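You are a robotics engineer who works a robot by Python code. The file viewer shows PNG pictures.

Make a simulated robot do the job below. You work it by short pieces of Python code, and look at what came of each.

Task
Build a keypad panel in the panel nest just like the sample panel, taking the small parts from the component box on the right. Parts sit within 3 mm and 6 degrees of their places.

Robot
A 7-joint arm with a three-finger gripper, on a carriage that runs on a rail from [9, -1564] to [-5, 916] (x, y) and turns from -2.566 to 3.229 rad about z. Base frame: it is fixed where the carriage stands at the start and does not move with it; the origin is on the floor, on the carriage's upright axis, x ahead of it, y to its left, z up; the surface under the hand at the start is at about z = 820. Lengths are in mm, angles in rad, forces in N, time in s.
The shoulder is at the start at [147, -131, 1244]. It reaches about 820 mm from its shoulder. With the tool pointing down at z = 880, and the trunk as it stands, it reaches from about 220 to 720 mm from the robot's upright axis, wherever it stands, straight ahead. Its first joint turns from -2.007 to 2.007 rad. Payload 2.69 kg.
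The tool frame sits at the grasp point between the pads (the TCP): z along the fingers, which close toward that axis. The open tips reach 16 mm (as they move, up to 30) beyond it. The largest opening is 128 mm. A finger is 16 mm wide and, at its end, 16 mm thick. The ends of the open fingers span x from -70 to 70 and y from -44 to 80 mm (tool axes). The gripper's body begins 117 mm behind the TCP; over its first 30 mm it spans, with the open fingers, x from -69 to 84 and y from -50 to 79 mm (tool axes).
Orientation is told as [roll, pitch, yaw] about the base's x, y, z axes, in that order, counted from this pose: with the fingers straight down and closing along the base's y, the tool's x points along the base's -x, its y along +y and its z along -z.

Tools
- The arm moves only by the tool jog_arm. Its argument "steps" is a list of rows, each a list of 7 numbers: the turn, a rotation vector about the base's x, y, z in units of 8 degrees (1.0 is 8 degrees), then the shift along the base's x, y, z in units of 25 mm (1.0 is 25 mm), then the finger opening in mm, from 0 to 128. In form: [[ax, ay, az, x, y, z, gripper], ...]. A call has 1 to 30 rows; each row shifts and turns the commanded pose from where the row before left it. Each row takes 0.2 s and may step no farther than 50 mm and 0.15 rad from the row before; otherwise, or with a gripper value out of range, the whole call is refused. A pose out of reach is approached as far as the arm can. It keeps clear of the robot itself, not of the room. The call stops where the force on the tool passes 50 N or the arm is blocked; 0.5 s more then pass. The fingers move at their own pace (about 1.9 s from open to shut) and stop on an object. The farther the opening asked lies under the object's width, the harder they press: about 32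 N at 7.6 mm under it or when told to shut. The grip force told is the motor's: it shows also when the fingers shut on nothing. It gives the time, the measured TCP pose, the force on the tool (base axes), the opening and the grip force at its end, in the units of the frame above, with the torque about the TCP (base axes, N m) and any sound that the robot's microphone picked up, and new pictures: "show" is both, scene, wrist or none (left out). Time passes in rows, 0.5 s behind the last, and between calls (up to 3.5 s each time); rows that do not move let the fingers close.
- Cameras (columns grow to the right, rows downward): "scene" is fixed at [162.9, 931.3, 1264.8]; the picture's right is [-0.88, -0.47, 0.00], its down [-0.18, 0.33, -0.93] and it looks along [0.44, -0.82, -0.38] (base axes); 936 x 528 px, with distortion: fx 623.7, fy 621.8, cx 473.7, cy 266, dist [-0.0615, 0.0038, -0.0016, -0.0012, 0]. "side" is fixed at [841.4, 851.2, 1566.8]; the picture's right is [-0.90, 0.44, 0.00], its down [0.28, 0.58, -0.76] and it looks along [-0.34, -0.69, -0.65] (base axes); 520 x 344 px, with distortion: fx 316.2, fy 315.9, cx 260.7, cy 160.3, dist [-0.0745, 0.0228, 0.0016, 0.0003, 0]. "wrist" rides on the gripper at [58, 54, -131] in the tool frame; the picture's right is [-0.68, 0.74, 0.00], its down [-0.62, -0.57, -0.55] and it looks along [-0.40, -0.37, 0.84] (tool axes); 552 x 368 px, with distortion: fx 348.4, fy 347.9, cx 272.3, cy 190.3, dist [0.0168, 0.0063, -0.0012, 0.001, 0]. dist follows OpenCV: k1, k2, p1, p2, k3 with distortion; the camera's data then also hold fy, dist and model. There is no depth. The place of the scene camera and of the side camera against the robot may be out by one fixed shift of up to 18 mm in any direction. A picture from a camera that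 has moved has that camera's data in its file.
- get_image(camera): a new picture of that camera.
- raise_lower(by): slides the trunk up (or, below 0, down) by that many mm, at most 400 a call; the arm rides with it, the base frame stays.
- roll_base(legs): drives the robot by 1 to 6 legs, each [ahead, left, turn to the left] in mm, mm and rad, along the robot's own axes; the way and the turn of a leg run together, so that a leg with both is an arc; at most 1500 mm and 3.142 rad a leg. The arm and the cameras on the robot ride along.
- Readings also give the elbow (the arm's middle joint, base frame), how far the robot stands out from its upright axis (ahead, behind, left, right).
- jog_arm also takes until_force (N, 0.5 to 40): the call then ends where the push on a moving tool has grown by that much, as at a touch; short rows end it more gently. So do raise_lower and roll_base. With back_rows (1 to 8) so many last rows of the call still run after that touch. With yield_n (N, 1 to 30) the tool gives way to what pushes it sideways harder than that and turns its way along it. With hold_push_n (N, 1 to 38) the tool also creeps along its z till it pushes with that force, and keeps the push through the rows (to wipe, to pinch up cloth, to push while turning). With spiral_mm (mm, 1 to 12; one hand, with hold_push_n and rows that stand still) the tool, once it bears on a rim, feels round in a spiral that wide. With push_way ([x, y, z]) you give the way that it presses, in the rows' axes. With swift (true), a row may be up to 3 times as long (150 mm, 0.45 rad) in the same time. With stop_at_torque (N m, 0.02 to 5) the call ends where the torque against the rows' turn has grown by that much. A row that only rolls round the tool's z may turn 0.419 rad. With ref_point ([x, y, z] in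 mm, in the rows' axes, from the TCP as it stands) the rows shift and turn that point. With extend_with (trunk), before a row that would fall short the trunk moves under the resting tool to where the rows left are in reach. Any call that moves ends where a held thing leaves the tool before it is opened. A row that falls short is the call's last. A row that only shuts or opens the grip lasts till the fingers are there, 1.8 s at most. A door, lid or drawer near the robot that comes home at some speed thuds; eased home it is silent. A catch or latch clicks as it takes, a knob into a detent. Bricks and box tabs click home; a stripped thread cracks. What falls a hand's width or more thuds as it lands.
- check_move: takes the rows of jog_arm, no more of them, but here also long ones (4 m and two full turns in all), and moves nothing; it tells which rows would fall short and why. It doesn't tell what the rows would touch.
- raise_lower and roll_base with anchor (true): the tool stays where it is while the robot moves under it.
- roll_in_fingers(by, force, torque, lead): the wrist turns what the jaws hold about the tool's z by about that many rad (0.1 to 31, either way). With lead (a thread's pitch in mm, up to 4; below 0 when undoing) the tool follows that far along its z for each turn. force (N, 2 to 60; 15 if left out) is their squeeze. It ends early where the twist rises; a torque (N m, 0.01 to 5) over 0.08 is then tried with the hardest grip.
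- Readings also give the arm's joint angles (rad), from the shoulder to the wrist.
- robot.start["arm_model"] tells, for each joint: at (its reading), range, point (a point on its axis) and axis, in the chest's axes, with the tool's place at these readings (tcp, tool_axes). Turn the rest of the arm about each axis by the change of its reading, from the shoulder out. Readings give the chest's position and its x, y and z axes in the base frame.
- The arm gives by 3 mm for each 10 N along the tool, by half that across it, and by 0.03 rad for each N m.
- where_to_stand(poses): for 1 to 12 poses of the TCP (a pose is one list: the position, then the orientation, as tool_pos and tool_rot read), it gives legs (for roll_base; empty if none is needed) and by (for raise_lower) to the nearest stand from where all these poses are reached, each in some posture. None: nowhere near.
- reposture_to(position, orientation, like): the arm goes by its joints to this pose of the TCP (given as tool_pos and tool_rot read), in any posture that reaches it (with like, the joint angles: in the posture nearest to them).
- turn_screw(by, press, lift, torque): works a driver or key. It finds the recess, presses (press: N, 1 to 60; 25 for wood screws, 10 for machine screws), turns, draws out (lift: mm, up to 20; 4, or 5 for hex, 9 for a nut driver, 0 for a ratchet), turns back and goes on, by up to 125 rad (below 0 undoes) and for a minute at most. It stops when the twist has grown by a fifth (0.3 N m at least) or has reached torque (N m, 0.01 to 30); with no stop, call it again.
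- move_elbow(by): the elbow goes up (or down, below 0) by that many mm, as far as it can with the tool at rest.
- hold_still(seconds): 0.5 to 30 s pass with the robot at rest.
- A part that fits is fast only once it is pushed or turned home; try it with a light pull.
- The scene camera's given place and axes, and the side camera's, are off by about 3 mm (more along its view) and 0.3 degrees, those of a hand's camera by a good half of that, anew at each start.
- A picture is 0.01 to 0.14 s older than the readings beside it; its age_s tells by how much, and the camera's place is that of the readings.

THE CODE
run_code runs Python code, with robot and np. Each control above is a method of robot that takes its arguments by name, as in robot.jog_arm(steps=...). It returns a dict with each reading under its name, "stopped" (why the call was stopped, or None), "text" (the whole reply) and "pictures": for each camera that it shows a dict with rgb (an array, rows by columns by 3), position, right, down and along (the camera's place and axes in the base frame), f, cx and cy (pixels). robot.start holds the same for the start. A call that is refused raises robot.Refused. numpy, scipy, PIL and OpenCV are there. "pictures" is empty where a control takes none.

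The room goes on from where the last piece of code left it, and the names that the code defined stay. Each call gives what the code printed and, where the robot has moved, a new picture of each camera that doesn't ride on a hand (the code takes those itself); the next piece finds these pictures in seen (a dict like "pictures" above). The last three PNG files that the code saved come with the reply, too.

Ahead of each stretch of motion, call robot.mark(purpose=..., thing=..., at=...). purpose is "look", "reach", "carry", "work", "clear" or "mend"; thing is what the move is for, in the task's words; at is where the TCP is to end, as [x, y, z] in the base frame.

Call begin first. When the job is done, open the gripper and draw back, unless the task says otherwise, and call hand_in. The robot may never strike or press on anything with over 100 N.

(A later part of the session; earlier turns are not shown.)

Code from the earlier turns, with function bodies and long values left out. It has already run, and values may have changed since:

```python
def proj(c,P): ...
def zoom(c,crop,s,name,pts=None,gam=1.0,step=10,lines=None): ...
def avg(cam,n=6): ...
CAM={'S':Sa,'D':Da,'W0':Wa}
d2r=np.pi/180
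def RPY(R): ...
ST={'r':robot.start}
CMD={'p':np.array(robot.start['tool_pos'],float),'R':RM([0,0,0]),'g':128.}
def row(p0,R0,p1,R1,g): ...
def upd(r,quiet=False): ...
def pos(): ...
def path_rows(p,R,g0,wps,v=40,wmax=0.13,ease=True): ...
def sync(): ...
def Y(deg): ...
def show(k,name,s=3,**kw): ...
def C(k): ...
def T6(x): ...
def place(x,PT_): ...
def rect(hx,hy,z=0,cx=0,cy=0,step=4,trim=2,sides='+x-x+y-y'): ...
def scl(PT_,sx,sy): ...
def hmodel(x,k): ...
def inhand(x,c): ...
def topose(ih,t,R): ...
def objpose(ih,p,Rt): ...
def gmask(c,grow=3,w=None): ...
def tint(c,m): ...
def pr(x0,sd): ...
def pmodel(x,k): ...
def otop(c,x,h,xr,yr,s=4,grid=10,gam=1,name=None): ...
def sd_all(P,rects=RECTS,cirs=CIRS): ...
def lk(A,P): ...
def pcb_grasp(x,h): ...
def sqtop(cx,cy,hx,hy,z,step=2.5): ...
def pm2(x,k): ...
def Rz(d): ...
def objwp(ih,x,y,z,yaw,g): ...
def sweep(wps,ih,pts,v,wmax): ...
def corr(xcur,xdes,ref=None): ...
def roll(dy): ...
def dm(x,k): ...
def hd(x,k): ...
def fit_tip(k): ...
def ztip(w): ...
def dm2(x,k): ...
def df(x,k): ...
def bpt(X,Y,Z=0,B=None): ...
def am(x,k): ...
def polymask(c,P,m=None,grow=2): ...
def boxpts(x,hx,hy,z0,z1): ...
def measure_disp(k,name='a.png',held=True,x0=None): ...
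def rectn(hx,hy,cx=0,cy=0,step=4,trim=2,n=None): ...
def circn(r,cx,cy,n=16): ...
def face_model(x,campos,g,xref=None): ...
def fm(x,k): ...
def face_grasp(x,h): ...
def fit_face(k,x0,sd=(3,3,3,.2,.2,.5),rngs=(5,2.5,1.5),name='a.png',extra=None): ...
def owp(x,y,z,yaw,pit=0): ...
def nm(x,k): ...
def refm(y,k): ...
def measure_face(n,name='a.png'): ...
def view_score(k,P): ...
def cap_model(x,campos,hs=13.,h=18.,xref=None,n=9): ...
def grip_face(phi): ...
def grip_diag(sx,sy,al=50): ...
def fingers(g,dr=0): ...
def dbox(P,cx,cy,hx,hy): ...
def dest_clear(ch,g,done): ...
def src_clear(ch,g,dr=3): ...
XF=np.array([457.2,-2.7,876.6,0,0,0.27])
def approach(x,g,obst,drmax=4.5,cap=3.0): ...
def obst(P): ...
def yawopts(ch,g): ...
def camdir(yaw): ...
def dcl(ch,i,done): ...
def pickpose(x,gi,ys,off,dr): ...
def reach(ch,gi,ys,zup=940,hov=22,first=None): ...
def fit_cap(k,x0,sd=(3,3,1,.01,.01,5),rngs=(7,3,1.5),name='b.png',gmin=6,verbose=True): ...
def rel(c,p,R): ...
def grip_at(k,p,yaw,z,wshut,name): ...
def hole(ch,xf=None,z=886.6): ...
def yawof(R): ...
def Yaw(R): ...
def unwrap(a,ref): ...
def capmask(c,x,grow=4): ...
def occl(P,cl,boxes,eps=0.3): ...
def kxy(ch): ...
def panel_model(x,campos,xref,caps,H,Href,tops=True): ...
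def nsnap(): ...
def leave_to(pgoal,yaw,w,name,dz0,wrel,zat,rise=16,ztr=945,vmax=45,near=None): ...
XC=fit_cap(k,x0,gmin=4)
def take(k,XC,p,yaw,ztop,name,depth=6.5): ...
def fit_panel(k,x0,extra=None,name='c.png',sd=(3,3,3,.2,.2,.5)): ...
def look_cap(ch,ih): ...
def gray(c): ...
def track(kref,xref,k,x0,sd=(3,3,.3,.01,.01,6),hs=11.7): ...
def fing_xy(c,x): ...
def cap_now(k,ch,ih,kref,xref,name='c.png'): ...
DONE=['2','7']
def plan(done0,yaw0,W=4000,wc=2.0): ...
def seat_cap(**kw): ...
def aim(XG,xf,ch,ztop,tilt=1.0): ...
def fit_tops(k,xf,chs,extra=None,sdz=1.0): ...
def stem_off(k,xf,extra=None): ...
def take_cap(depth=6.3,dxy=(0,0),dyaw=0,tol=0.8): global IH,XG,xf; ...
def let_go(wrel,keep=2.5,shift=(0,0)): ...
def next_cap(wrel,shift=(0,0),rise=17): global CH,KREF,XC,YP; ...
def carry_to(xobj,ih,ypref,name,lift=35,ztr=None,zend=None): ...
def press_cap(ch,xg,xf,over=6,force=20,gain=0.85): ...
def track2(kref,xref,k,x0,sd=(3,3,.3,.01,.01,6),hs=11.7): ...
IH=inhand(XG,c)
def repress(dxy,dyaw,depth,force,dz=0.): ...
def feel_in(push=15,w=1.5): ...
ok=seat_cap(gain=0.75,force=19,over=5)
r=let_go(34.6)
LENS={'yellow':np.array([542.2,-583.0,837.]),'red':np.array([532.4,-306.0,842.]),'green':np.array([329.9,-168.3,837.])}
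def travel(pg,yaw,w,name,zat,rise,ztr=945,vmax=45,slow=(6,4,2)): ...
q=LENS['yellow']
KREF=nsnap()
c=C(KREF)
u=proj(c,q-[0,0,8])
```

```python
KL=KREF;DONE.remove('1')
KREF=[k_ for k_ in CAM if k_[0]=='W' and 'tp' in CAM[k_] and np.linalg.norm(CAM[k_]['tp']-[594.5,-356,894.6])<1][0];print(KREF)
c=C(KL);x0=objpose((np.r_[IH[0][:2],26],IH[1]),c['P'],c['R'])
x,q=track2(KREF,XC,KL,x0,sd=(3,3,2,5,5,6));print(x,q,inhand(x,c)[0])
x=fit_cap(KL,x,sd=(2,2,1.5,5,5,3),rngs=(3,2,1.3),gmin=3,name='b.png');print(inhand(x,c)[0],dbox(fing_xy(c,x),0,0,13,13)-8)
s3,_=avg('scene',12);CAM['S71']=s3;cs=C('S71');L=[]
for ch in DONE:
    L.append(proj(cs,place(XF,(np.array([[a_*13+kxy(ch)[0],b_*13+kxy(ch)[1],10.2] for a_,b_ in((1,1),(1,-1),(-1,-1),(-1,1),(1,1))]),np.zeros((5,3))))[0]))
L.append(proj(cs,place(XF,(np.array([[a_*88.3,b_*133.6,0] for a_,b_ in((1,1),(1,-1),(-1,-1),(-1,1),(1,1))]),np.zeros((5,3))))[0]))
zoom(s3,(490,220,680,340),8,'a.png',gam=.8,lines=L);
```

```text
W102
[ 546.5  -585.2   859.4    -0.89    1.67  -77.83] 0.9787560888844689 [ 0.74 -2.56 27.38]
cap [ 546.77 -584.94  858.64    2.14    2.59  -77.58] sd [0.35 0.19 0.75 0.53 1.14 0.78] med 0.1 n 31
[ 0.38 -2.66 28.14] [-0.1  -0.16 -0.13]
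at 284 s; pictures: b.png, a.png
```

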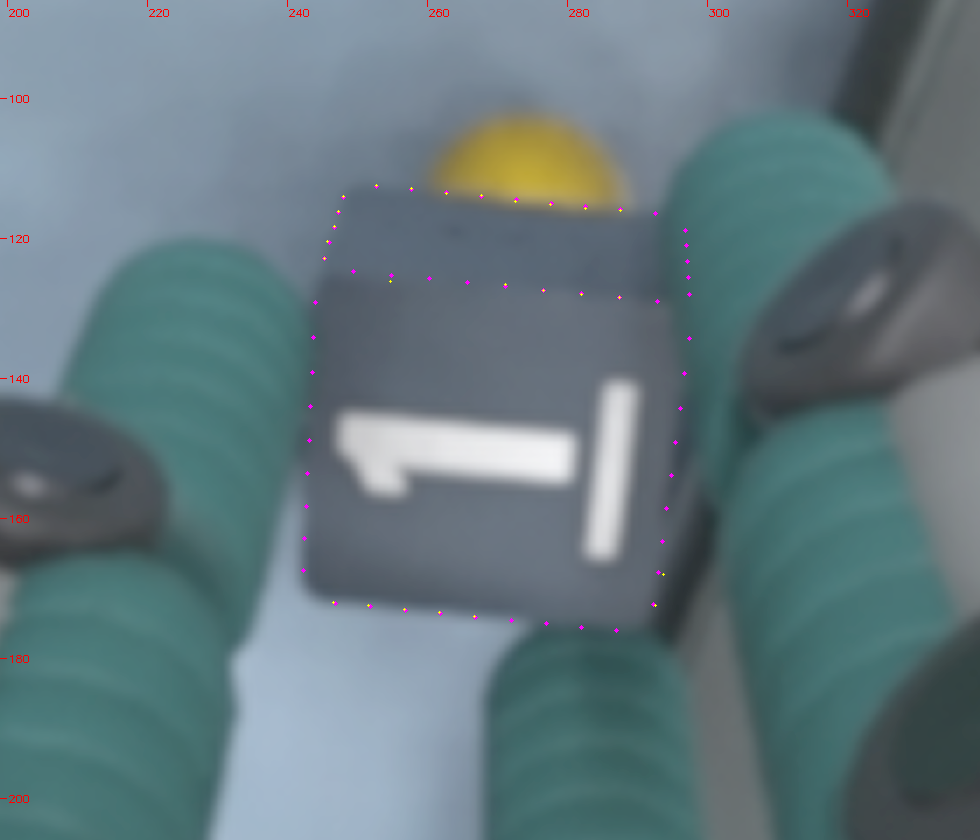

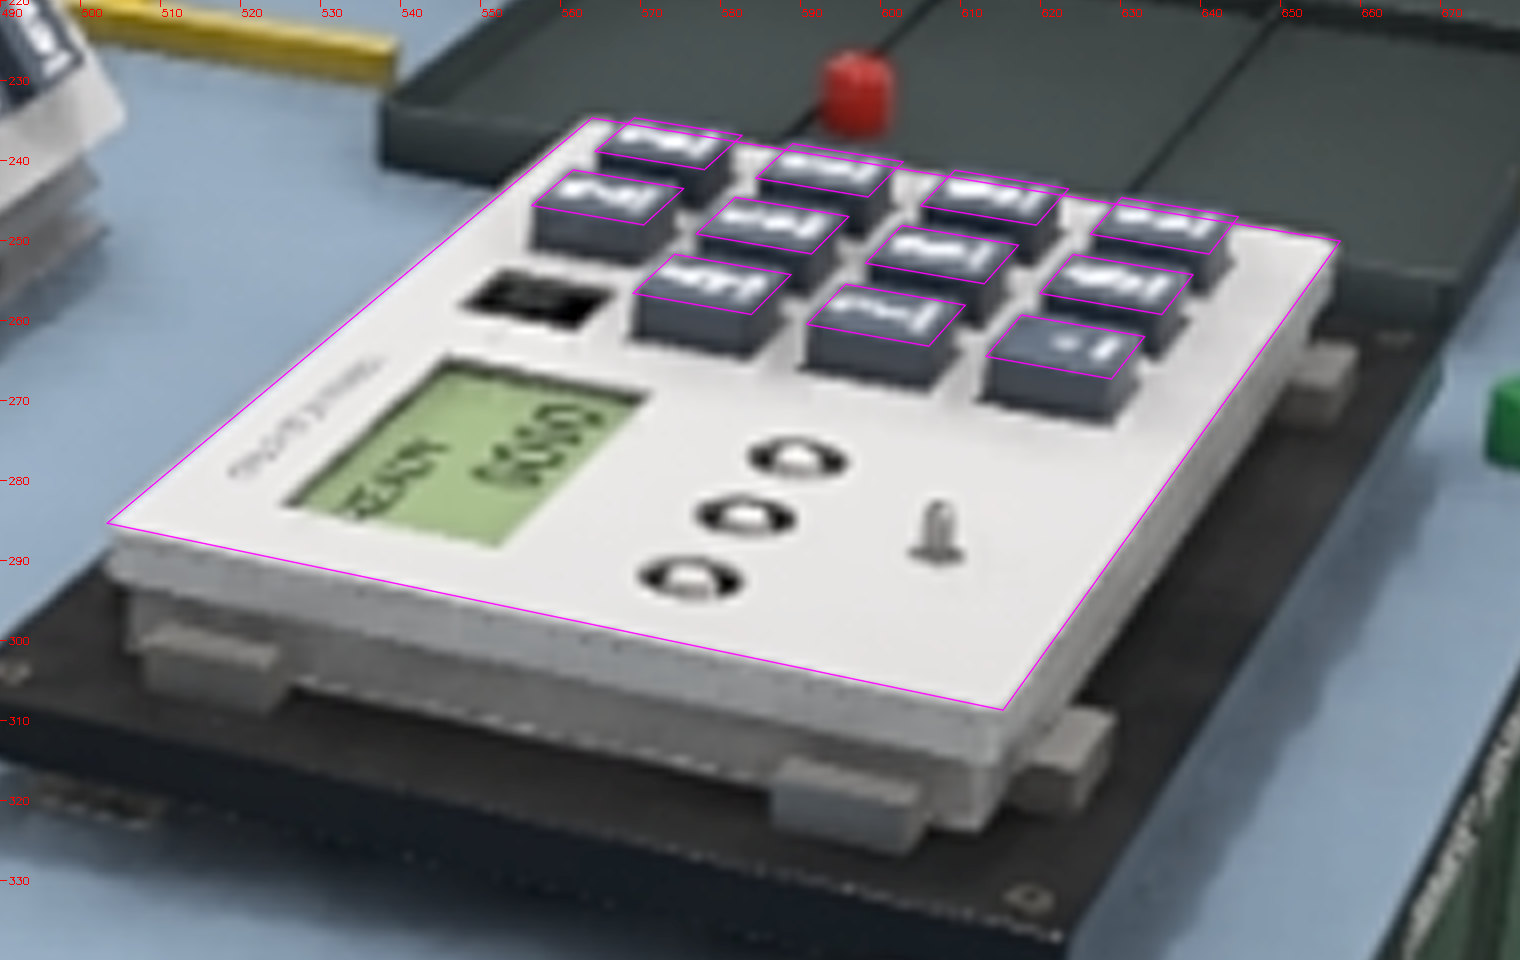

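```python
xm=x.copy();xm[3:5]=[1.5,2.3];IH=inhand(xm,c);ST['held']='keycap 1'
t,R=T6(hole('1',z=899.5)+[0,-0.4,0,0,0,0]);pt,Rt=topose(IH,t,R);pt=pt+[0.8,0.8,-1.5];yp=unwrap(Yaw(Rt),138);p0=CMD['p'].copy();y0=60
print(pt,yp,RPY(Rt)/d2r)
robot.mark(purpose='mend',thing='keycap 1',at=(pt-[0,0,14]).tolist())
d=pt[:2]-p0[:2];u_=d/np.linalg.norm(d)
wps=[(p0+[0,0,25],None,None),(np.r_[p0[:2]+u_*45,940],Y(y0+10),None),(np.r_[pt[:2]-u_*5,946],Rt,None),(pt+[0,0,11],Rt,None)]
rows,p,R,g=path_rows(CMD['p'],CMD['R'],CMD['g'],wps,36,0.13,True);rows+=[[0,0,0,0,0,-dz/25,g] for dz in(5.5,3.5,2)];print(len(rows),set(r_[6] for r_ in rows))
assert 'every row is in reach' in robot.check_move(steps=rows)['text']
r=upd(robot.jog_arm(steps=rows));assert not r['stopped'];CMD['p'],CMD['R']=pt,R;ST['yaw']=yp
k=nsnap();c=C(k);x0=objpose(IH,c['P'],c['R'])
xa,q=track2(KREF,XC,k,x0,sd=(3,3,1,2,2,6));print(xa,q,inhand(xa,c)[0])
XG=fit_cap(k,xa,sd=(2,2,1,3,3,3),rngs=(2,1.3),gmin=3,name='b.png');print(inhand(XG,c)[0]);xf=fit_panel(k,XF,extra=capmask(c,XG))
t,R=T6(XG);print('foot-hole',(t+R@[0,0,-18]-hole('1',xf)[:3])[:2],XG[2]-xf[2],XG[3:]-xf[3:],stem_off(k,xf,capmask(c,XG)))
```

```text
[511.84 -20.5  926.06] 137.64245128118668 [ -0.64   2.64 137.61]
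22 {25.0}
t 288.5 pos [512.4, -21.9, 929.6] rpy [ -1.03   2.64 137.28] F [-0.1, 0.4, -0.4] T [-0.01, -0.01, 0.06] w 31.2 gf 18.8 stop None
   > joints allow a turn about the tool's z of: [4.887, -1.222]
[515.18 -20.13 901.09  -1.04  -0.46  -0.53] 0.9659005935121759 [ 0.33 -2.81 28.24]
cap [514.98 -20.21 901.17  -0.4   -2.9   -2.21] sd [0.15 0.27 0.62 0.47 1.3  0.68] med 0.13 n 33
[ 0.24 -2.62 28.15]
face [457.74  -3.48 875.79   0.12  -0.24   0.21] [0.03 0.05 0.08 0.05 0.06 0.03] 0.16 218
foot-hole [1.09 0.3 ] 25.381949580381956 [-0.52 -2.66 -2.42] (array([ 0.52, -0.54,  0.04, 10.97]), array([0.05, 0.03, 0.03, 0.1 ]), 227)
at 289 s; pictures: scene, side, b.png, c.png
```

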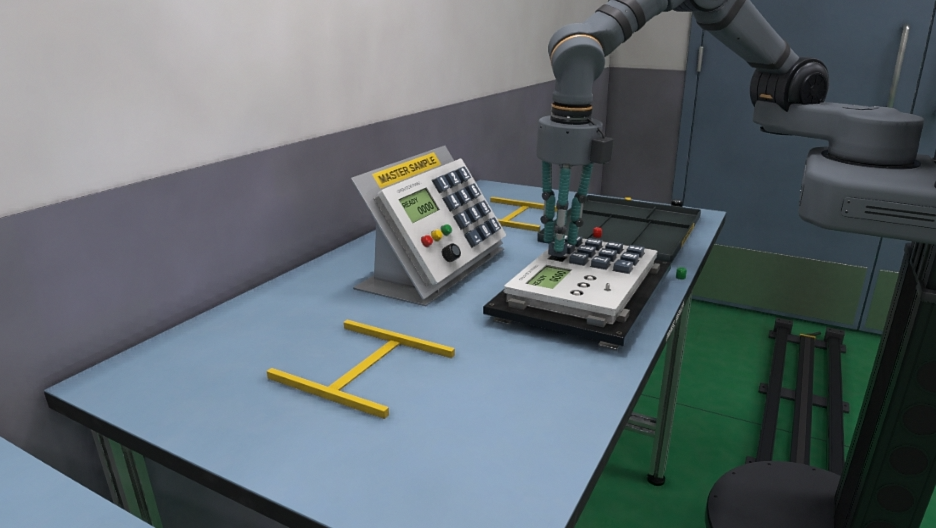

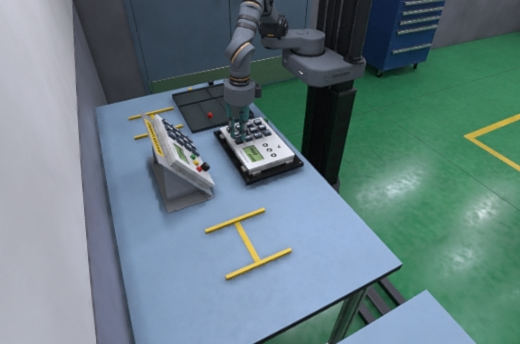

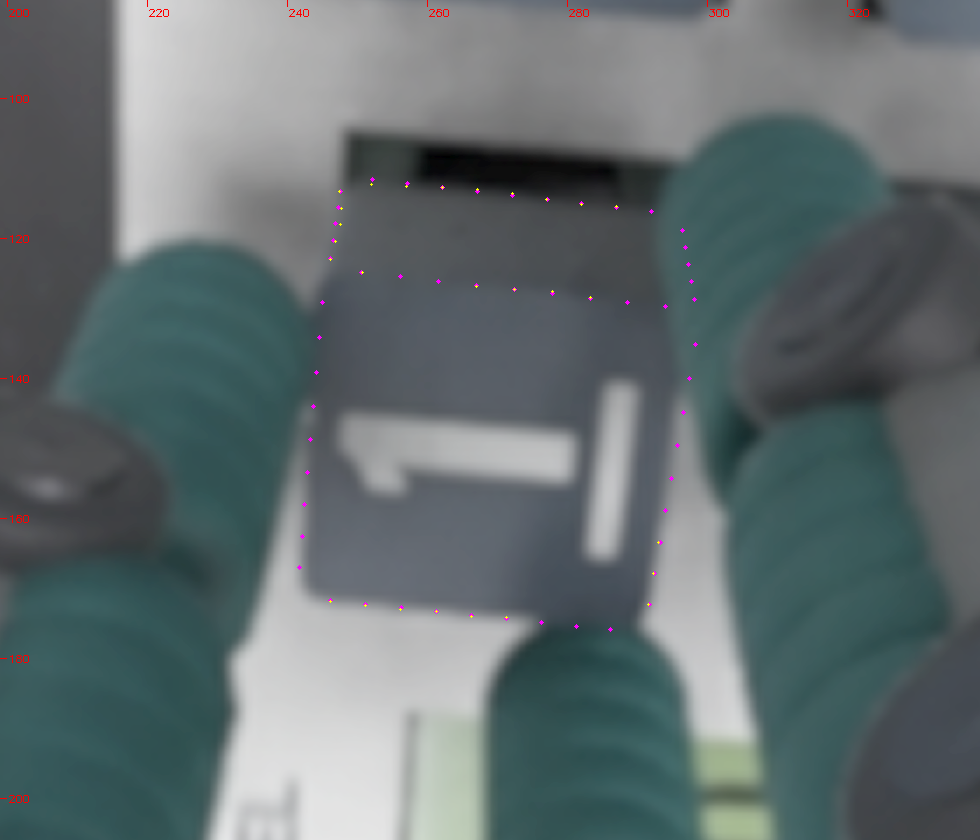

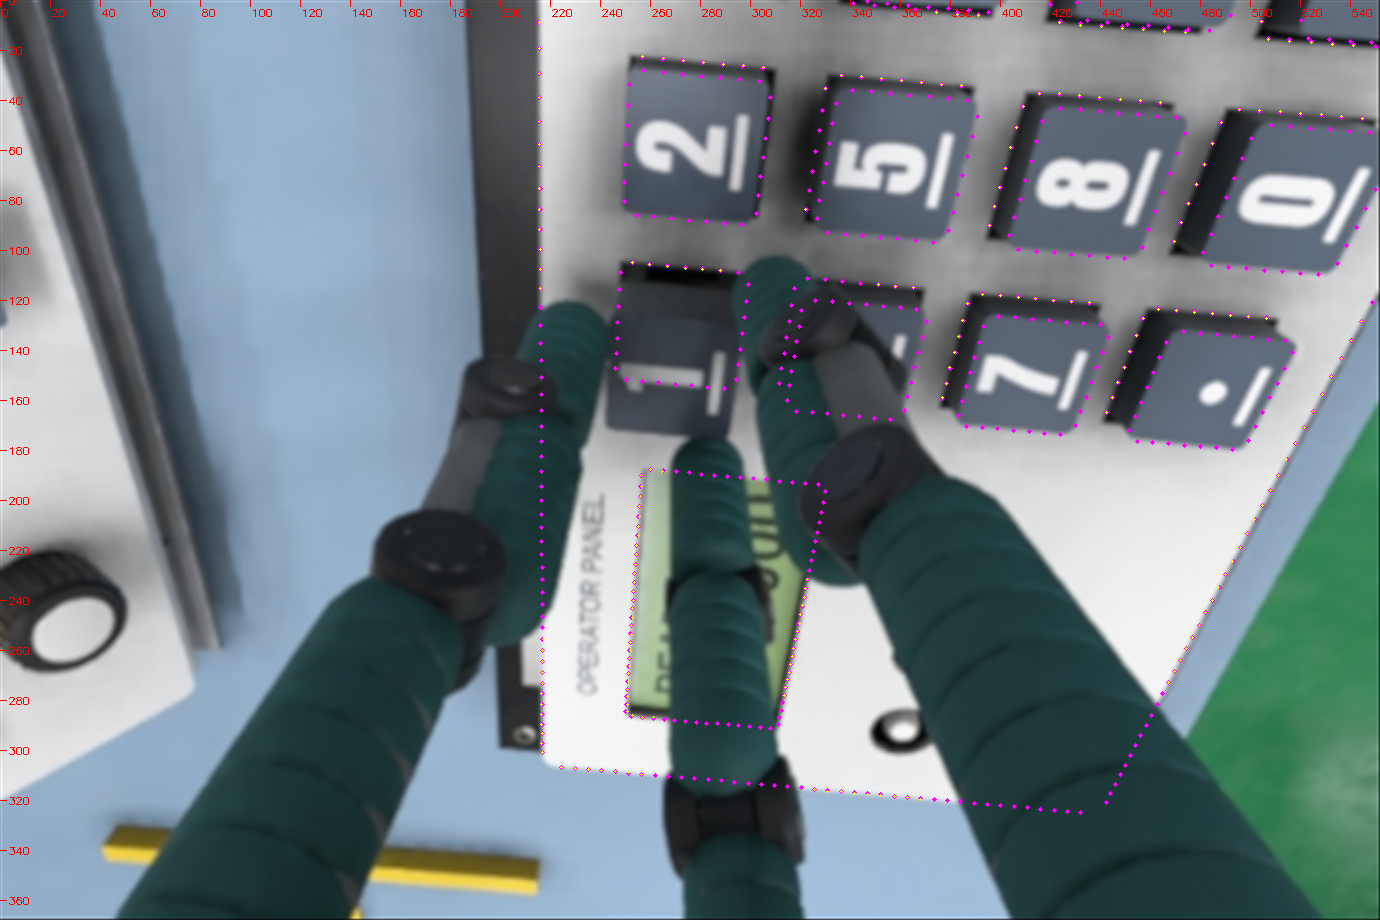

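```python
XG=xa.copy();XG[3:6]=[-0.7,-0.9,-0.9];IH=inhand(XG,c);CH='1';ST['bias']=(0.35,-0.45,0)
ST['off']=CMD['p']-(c['P']-(xf[:3]-XF[:3]));print(ST['off'])
p1,R1=aim(XG,xf,'1',XG[2]-xf[2]+876.6-3,tilt=0.5);p1[:2]=CMD['p'][:2]+0.8*(p1[:2]-CMD['p'][:2]);print(p1-CMD['p'])
robot.mark(purpose='mend',thing='keycap 1',at=(pos()-[0,0,15]).tolist())
D=XG[2]-xf[2]-3-10.4+5.5;n=int(np.ceil(D/2.5));rows=[row(CMD['p'],CMD['R'],p1,R1,25)]+[[0,0,0,0,0,-D/n/25,25]]*n
r=upd(robot.jog_arm(steps=rows,until_force=16));CMD['p'],CMD['R']=p1-[0,0,D],R1
if r['stopped']: CMD['p'][2]=pos()[2]+ST['off'][2]-max(r['force'][2],0)/2.2
k=nsnap();c=C(k);x0=objpose(IH,c['P'],c['R']);xa,q=track2(KREF,XC,k,x0,sd=(3,3,2,2,2,6));x2=fit_panel(k,XF,extra=capmask(c,xa))
t,R=T6(xa);print(q,inhand(xa,c)[0],'foot-hole',(t+R@[0,0,-18]-hole('1',x2)[:3])[:2],xa[2]-x2[2],xa[3:]-x2[3:]);zoom(c,(190,60,370,220),7,'b.png',gam=.7);
```

```text
[ 0.61  0.17 -3.99]
[ 0.1  -0.99 -2.98]
t 290.6 pos [514.0, -21.7, 918.9] rpy [ -1.32   1.95 138.77] F [0.3, 0.9, 2.8] T [-0.02, 0.06, 0.0] w 31.6 gf 18.4 stop stopped in row 8: the force on the tool changed by as much as was asked; the commanded pose now lies on the row's line, as far along as the tool got
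   > joints allow a turn about the tool's z of: [4.887, -1.047]
   > stopped in row 8: the force on the tool changed by as much as was asked; the commanded pose now lies on the row's line, as far along as the tool got
face [458.37  -3.1  875.77   0.25  -0.15   0.36] [0.04 0.04 0.08 0.04 0.05 0.03] 0.14 197
0.9456990652312006 [-0.19 -2.95 28.08] foot-hole [ 0.54 -0.47] 15.768251044580666 [-3.15 -0.64 -0.45]
at 291 s; pictures: scene, side, c.png, b.png
```

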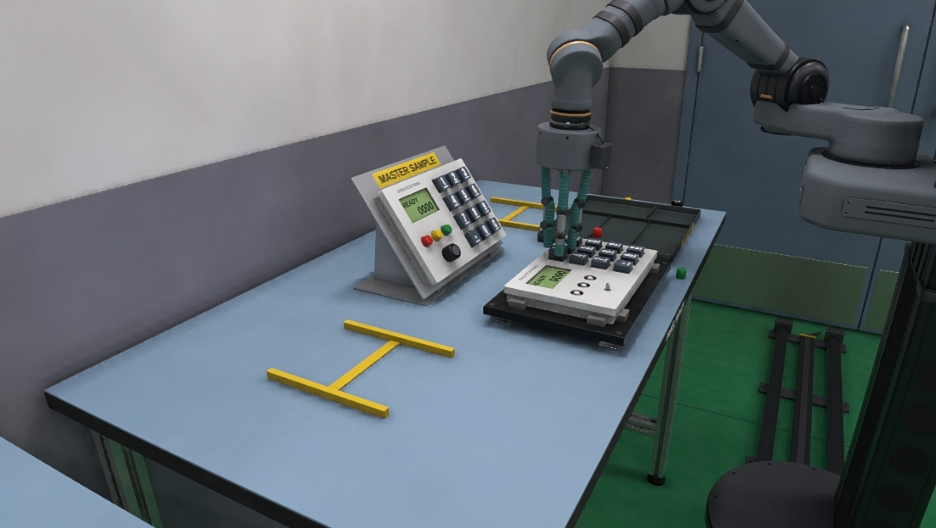

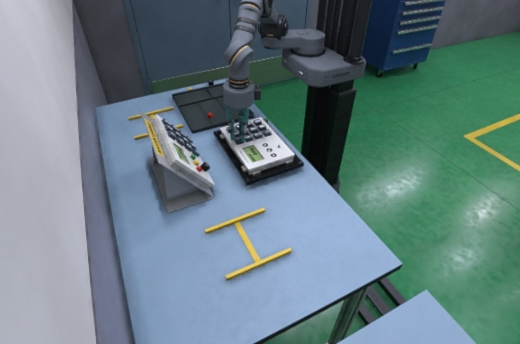

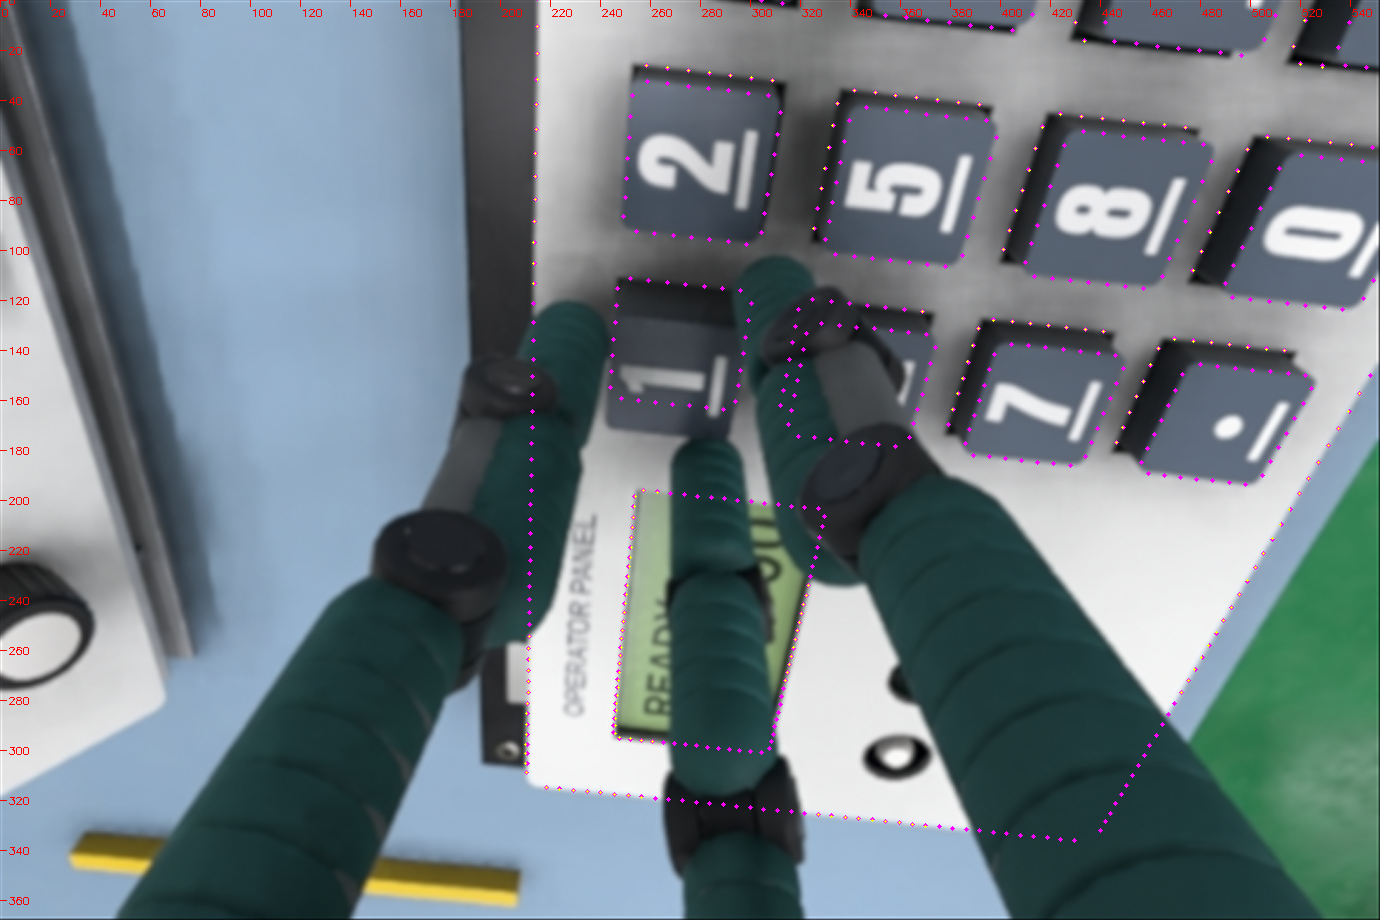

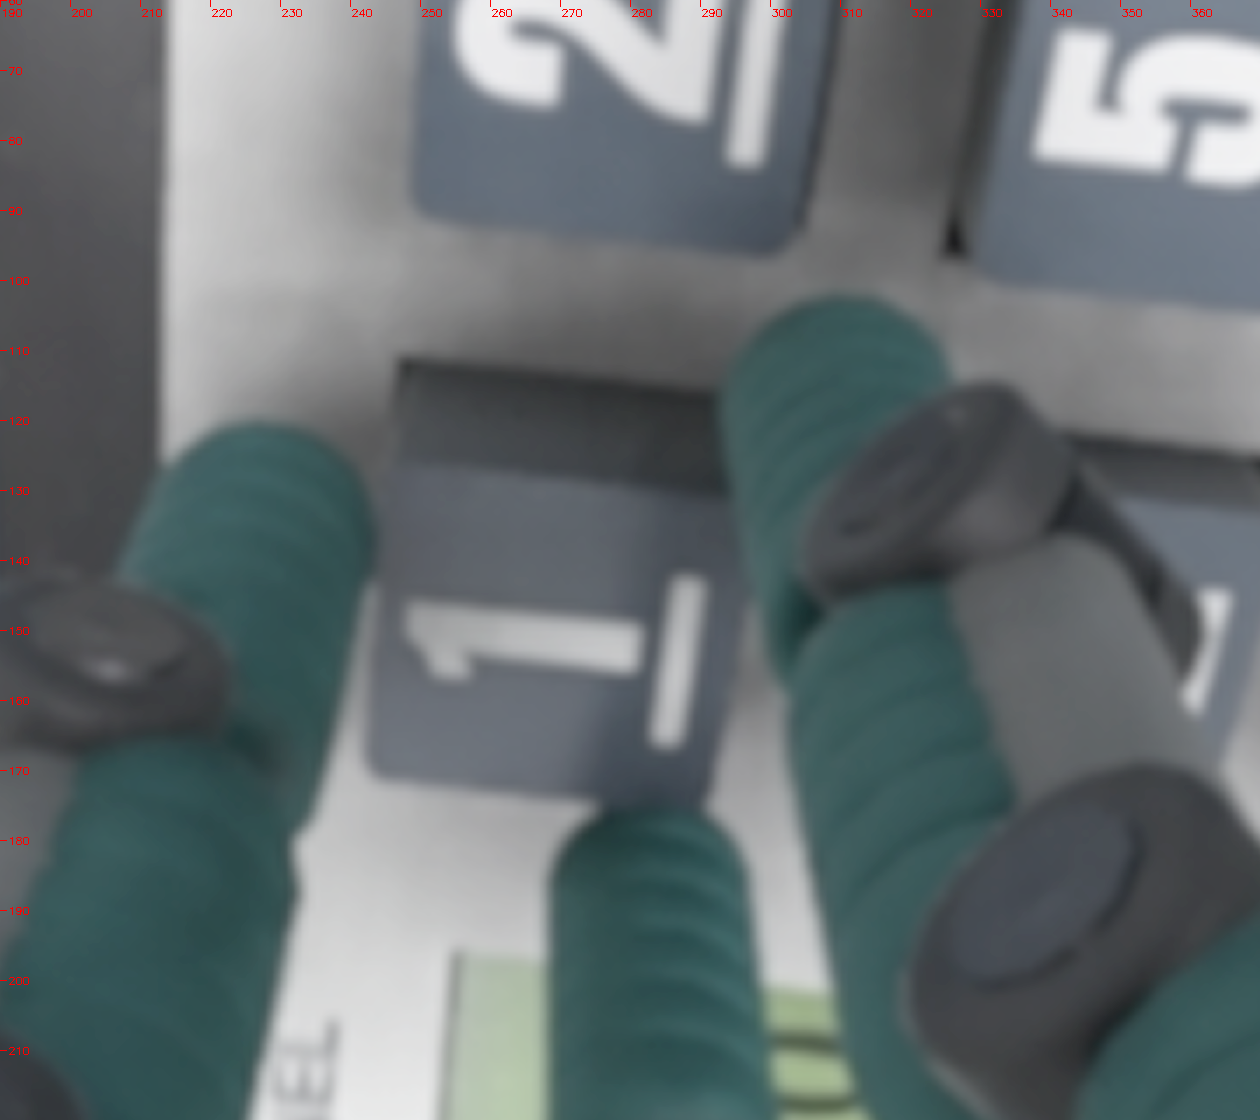

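```python
robot.mark(purpose='mend',thing='keycap 1',at=[515,-20.5,914])
r=upd(robot.jog_arm(steps=[[0,0,0,0,0,0.5/25,36],[0,0,0,0,0,0,36]]));CMD['p']=CMD['p']+[0,0,.5];CMD['g']=36
k=nsnap();c=C(k);xb,q=track2(KREF,XC,k,xa-[0,0,2,0,0,0],sd=(3,3,4,3,3,6));x2=fit_panel(k,XF,extra=capmask(c,xb),name=None)
print(q,'top-hole',xb[:2]-hole('1',x2)[:2],xb[2]-x2[2],xb[3:]-x2[3:]);zoom(c,(190,60,370,220),7,'b.png',gam=.7);
```

```text
t 291.4 pos [512.3, -23.0, 919.0] rpy [ -1.03   1.95 138.66] F [-0.4, 0.2, 0.3] T [-0.02, 0.01, -0.03] w 35.4 gf 0.1 stop None
   > joints allow a turn about the tool's z of: [4.887, -1.047]
face [457.62  -3.22 875.63   0.12  -0.09   0.23] [0.04 0.04 0.07 0.04 0.05 0.03] 0.13 200
0.9767494306060219 top-hole [ 0.21 -0.53] 11.540855348059495 [-2.35 -0.64 -1.25]
at 291 s; pictures: scene, side, b.png
```

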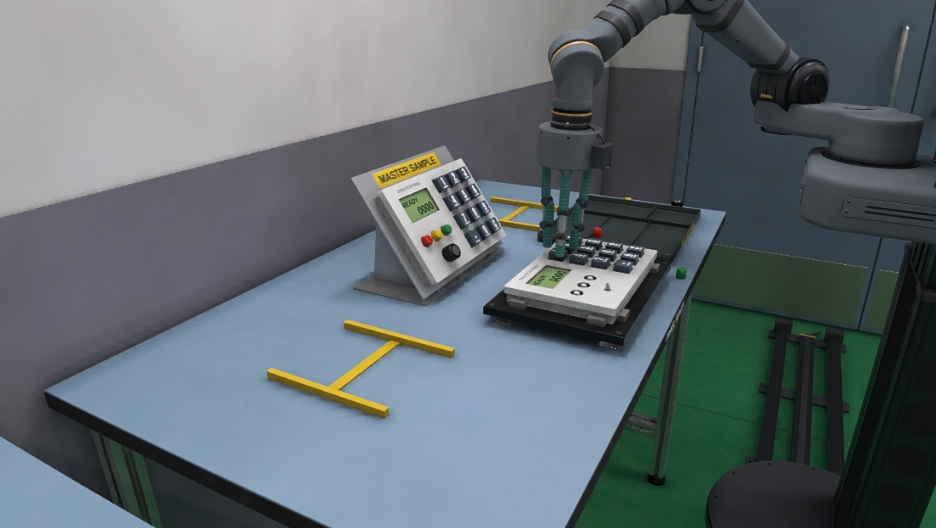

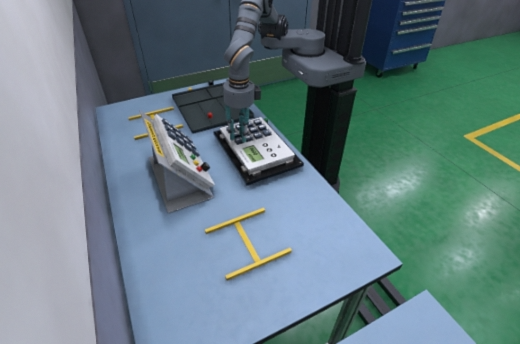

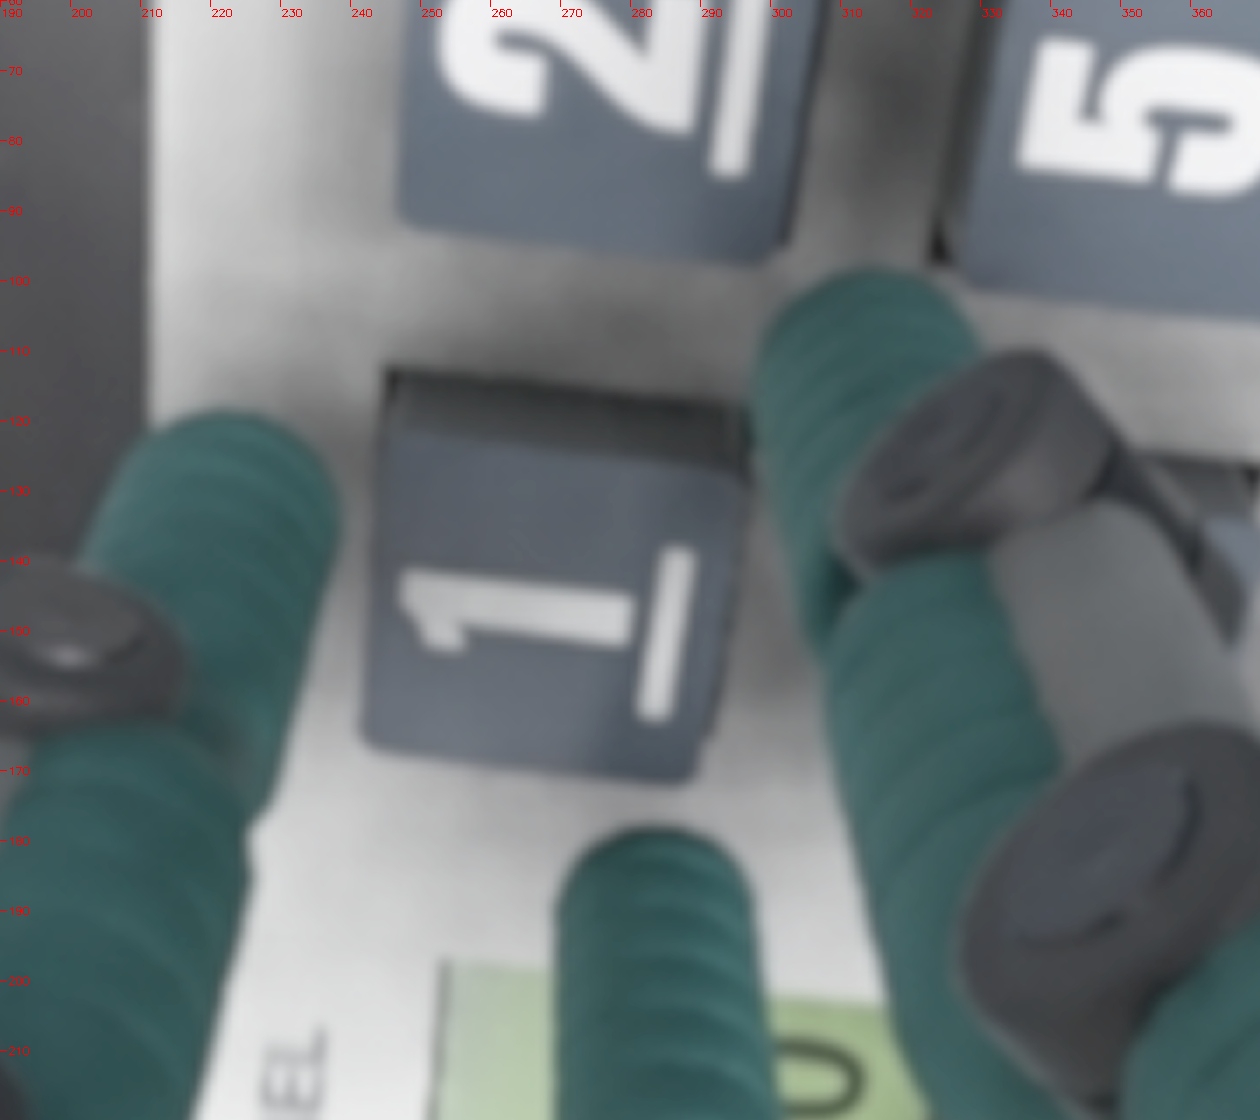

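```python
h=hole('1',x2);hz=c['P'][2]-x2[2];print(hz)
pc,Rc=rel(c,[h[0],h[1]-0.4,c['P'][2]+3],Y(unwrap(Yaw(c['R']),138)))
rows=[[0,0,0,0,0,3/25,36]];rows+=[row(CMD['p']+[0,0,3],CMD['R'],pc,Rc,6),[0,0,0,0,0,0,6]]
D=hz+3-(10.3+ztip(6))+7;n=int(np.ceil(D/2.5));rows+=[[0,0,0,0,0,-D/n/25,6]]*n
robot.mark(purpose='mend',thing='keycap 1',at=[float(h[0]),float(h[1]),914.5])
r=upd(robot.jog_arm(steps=rows,until_force=22));CMD['p'],CMD['R'],CMD['g']=pc-[0,0,D],Rc,6
if r['stopped']: sync()
k=nsnap();c=C(k);x3=fit_panel(k,XF);print('tips over face',c['P'][2]-ztip(c['w'])-x3[2])
```

```text
43.55074219246603
t 293.7 pos [515.9, -20.4, 914.5] rpy [ -0.29  -0.23 138.83] F [0.7, 0.1, 14.8] T [-0.02, 0.0, -0.01] w 3.7 gf 0.6 stop None
   > joints allow a turn about the tool's z of: [4.887, -1.047]
   > heard: snap
face [457.91  -3.49 876.37   0.12  -0.06   0.3 ] [0.05 0.04 0.08 0.05 0.05 0.03] 0.11 174
tips over face 10.888577366506524
at 294 s; pictures: scene, side, c.png
```

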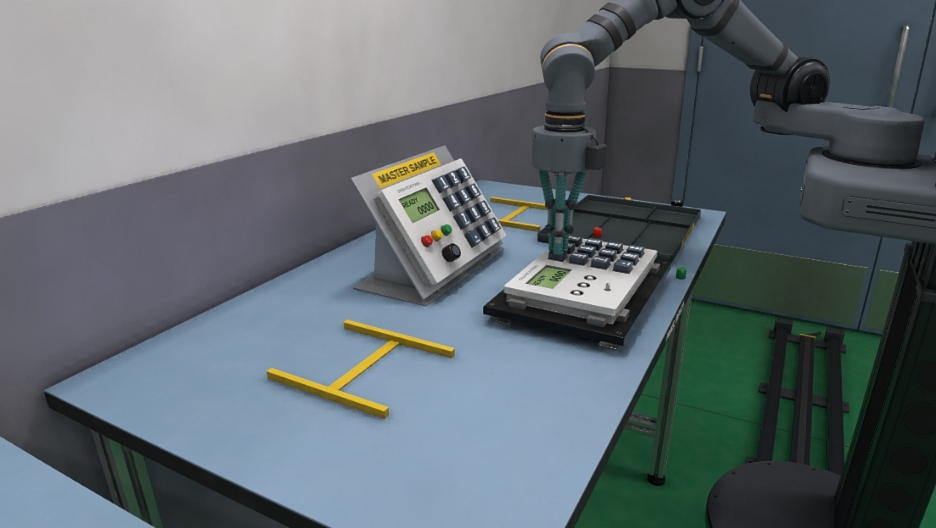

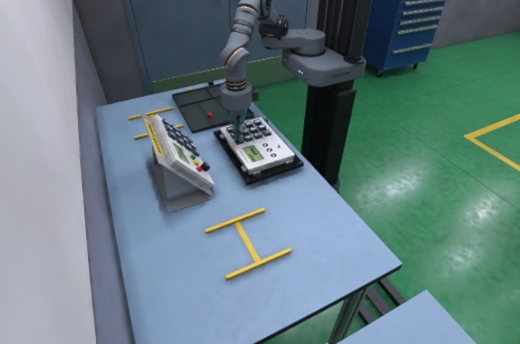

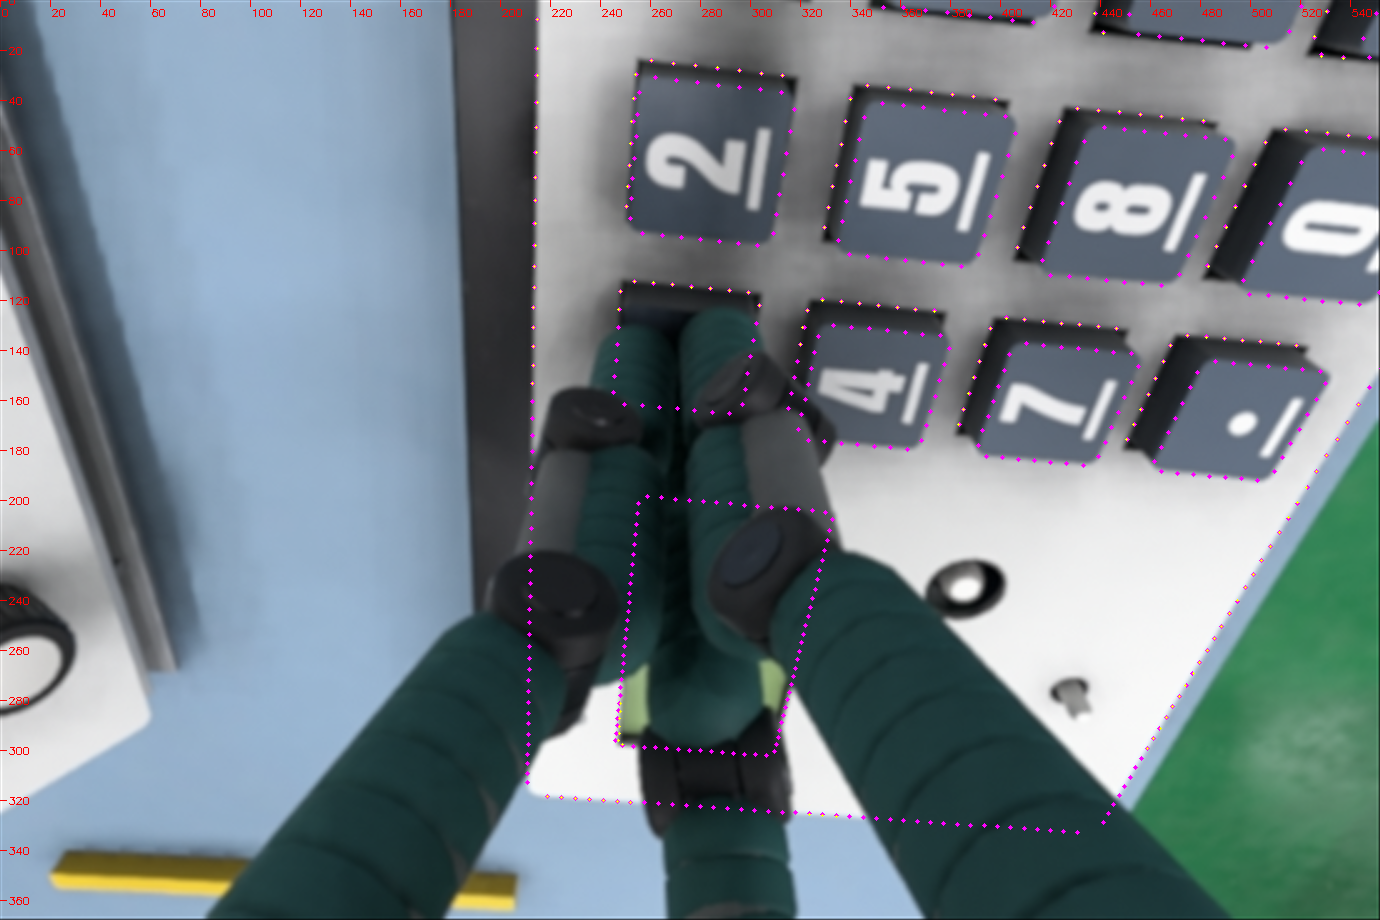

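```python
DONE.append('1');print(CMD['p']+[0,0,14.8/2.25]-(c['P']-(x3[:3]-XF[:3])))
ST['off']=np.array([0.,0.8,-2.5])
def travel(pg,yaw,w,name,zat,rise,ztr=945,vmax=45,slow=(6,4,2)):
    p0=CMD['p'].copy();g0=CMD['g'];y0=ST['yaw']=unwrap(Yaw(CMD['R']),ST['yaw']);pg=np.array(pg,float);d=pg[:2]-p0[:2];L=np.linalg.norm(d);u=d/L
    robot.mark(purpose='reach',thing=name,at=[float(pg[0]),float(pg[1]),float(zat)])
    r0=[[0,0,0,0,0,f*rise/25,g0] for f in(.35,.65)];p1=p0+[0,0,rise]
    wps=[(np.r_[p0[:2]+u*min(25,L*.2),max(ztr,p1[2]+8)],Y(y0+(yaw-y0)*.08),g0),(np.r_[pg[:2]-u*min(20,L*.2),ztr-(12 if L>200 else 0)],Y(y0+(yaw-y0)*.95),w),(pg+[0,0,sum(slow)],Y(yaw),w)]
    rows,p,R,g=path_rows(p1,CMD['R'],g0,wps,vmax,0.145,True)
    for i in range(2): rows[i][6]=g0
    rows=r0+rows+[[0,0,0,0,0,-dz/25,g] for dz in slow];assert len(rows)<=30
    t=robot.check_move(steps=rows)['text'];assert 'every row is in reach' in t,t
    r=upd(robot.jog_arm(steps=rows));assert not r['stopped'];CMD['p'],CMD['R'],CMD['g']=pg,R,g;ST['yaw']=yaw;print('    err',pos()-pg,'q',r['joint angles']);return r
q=LENS['yellow'];travel(np.r_[q[:2]+[0,-0.8],q[2]+29.5+16]+ST['off'],60,25,'yellow lens',q[2]+29.1-7.5,20)
KREF=nsnap();show(KREF,'a.png',2.2);c=C(KREF);u=proj(c,q-[0,0,8]);zoom(c,(int(u[0]-50),int(u[1]-45),int(u[0]+50),int(u[1]+45)),10,'b.png',pts=[proj(c,q),proj(c,q-[0,0,18])]);
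```

```text
[ 1.11  0.56 -6.67]
t 298.0 pos [543.4, -584.0, 884.0] rpy [-0.17  0.06 59.76] F [-0.6, -0.1, -1.1] T [0.01, 0.0, -0.01] w 25.2 gf 0.0 stop None
   > joints allow a turn about the tool's z of: [4.712, -1.396]
    err [ 1.2 -1.   4. ] q [1.087, -0.745, 0.881, 1.478, -0.241, 0.908, -1.623]
at 298 s; pictures: scene, side, a.png, b.png
```

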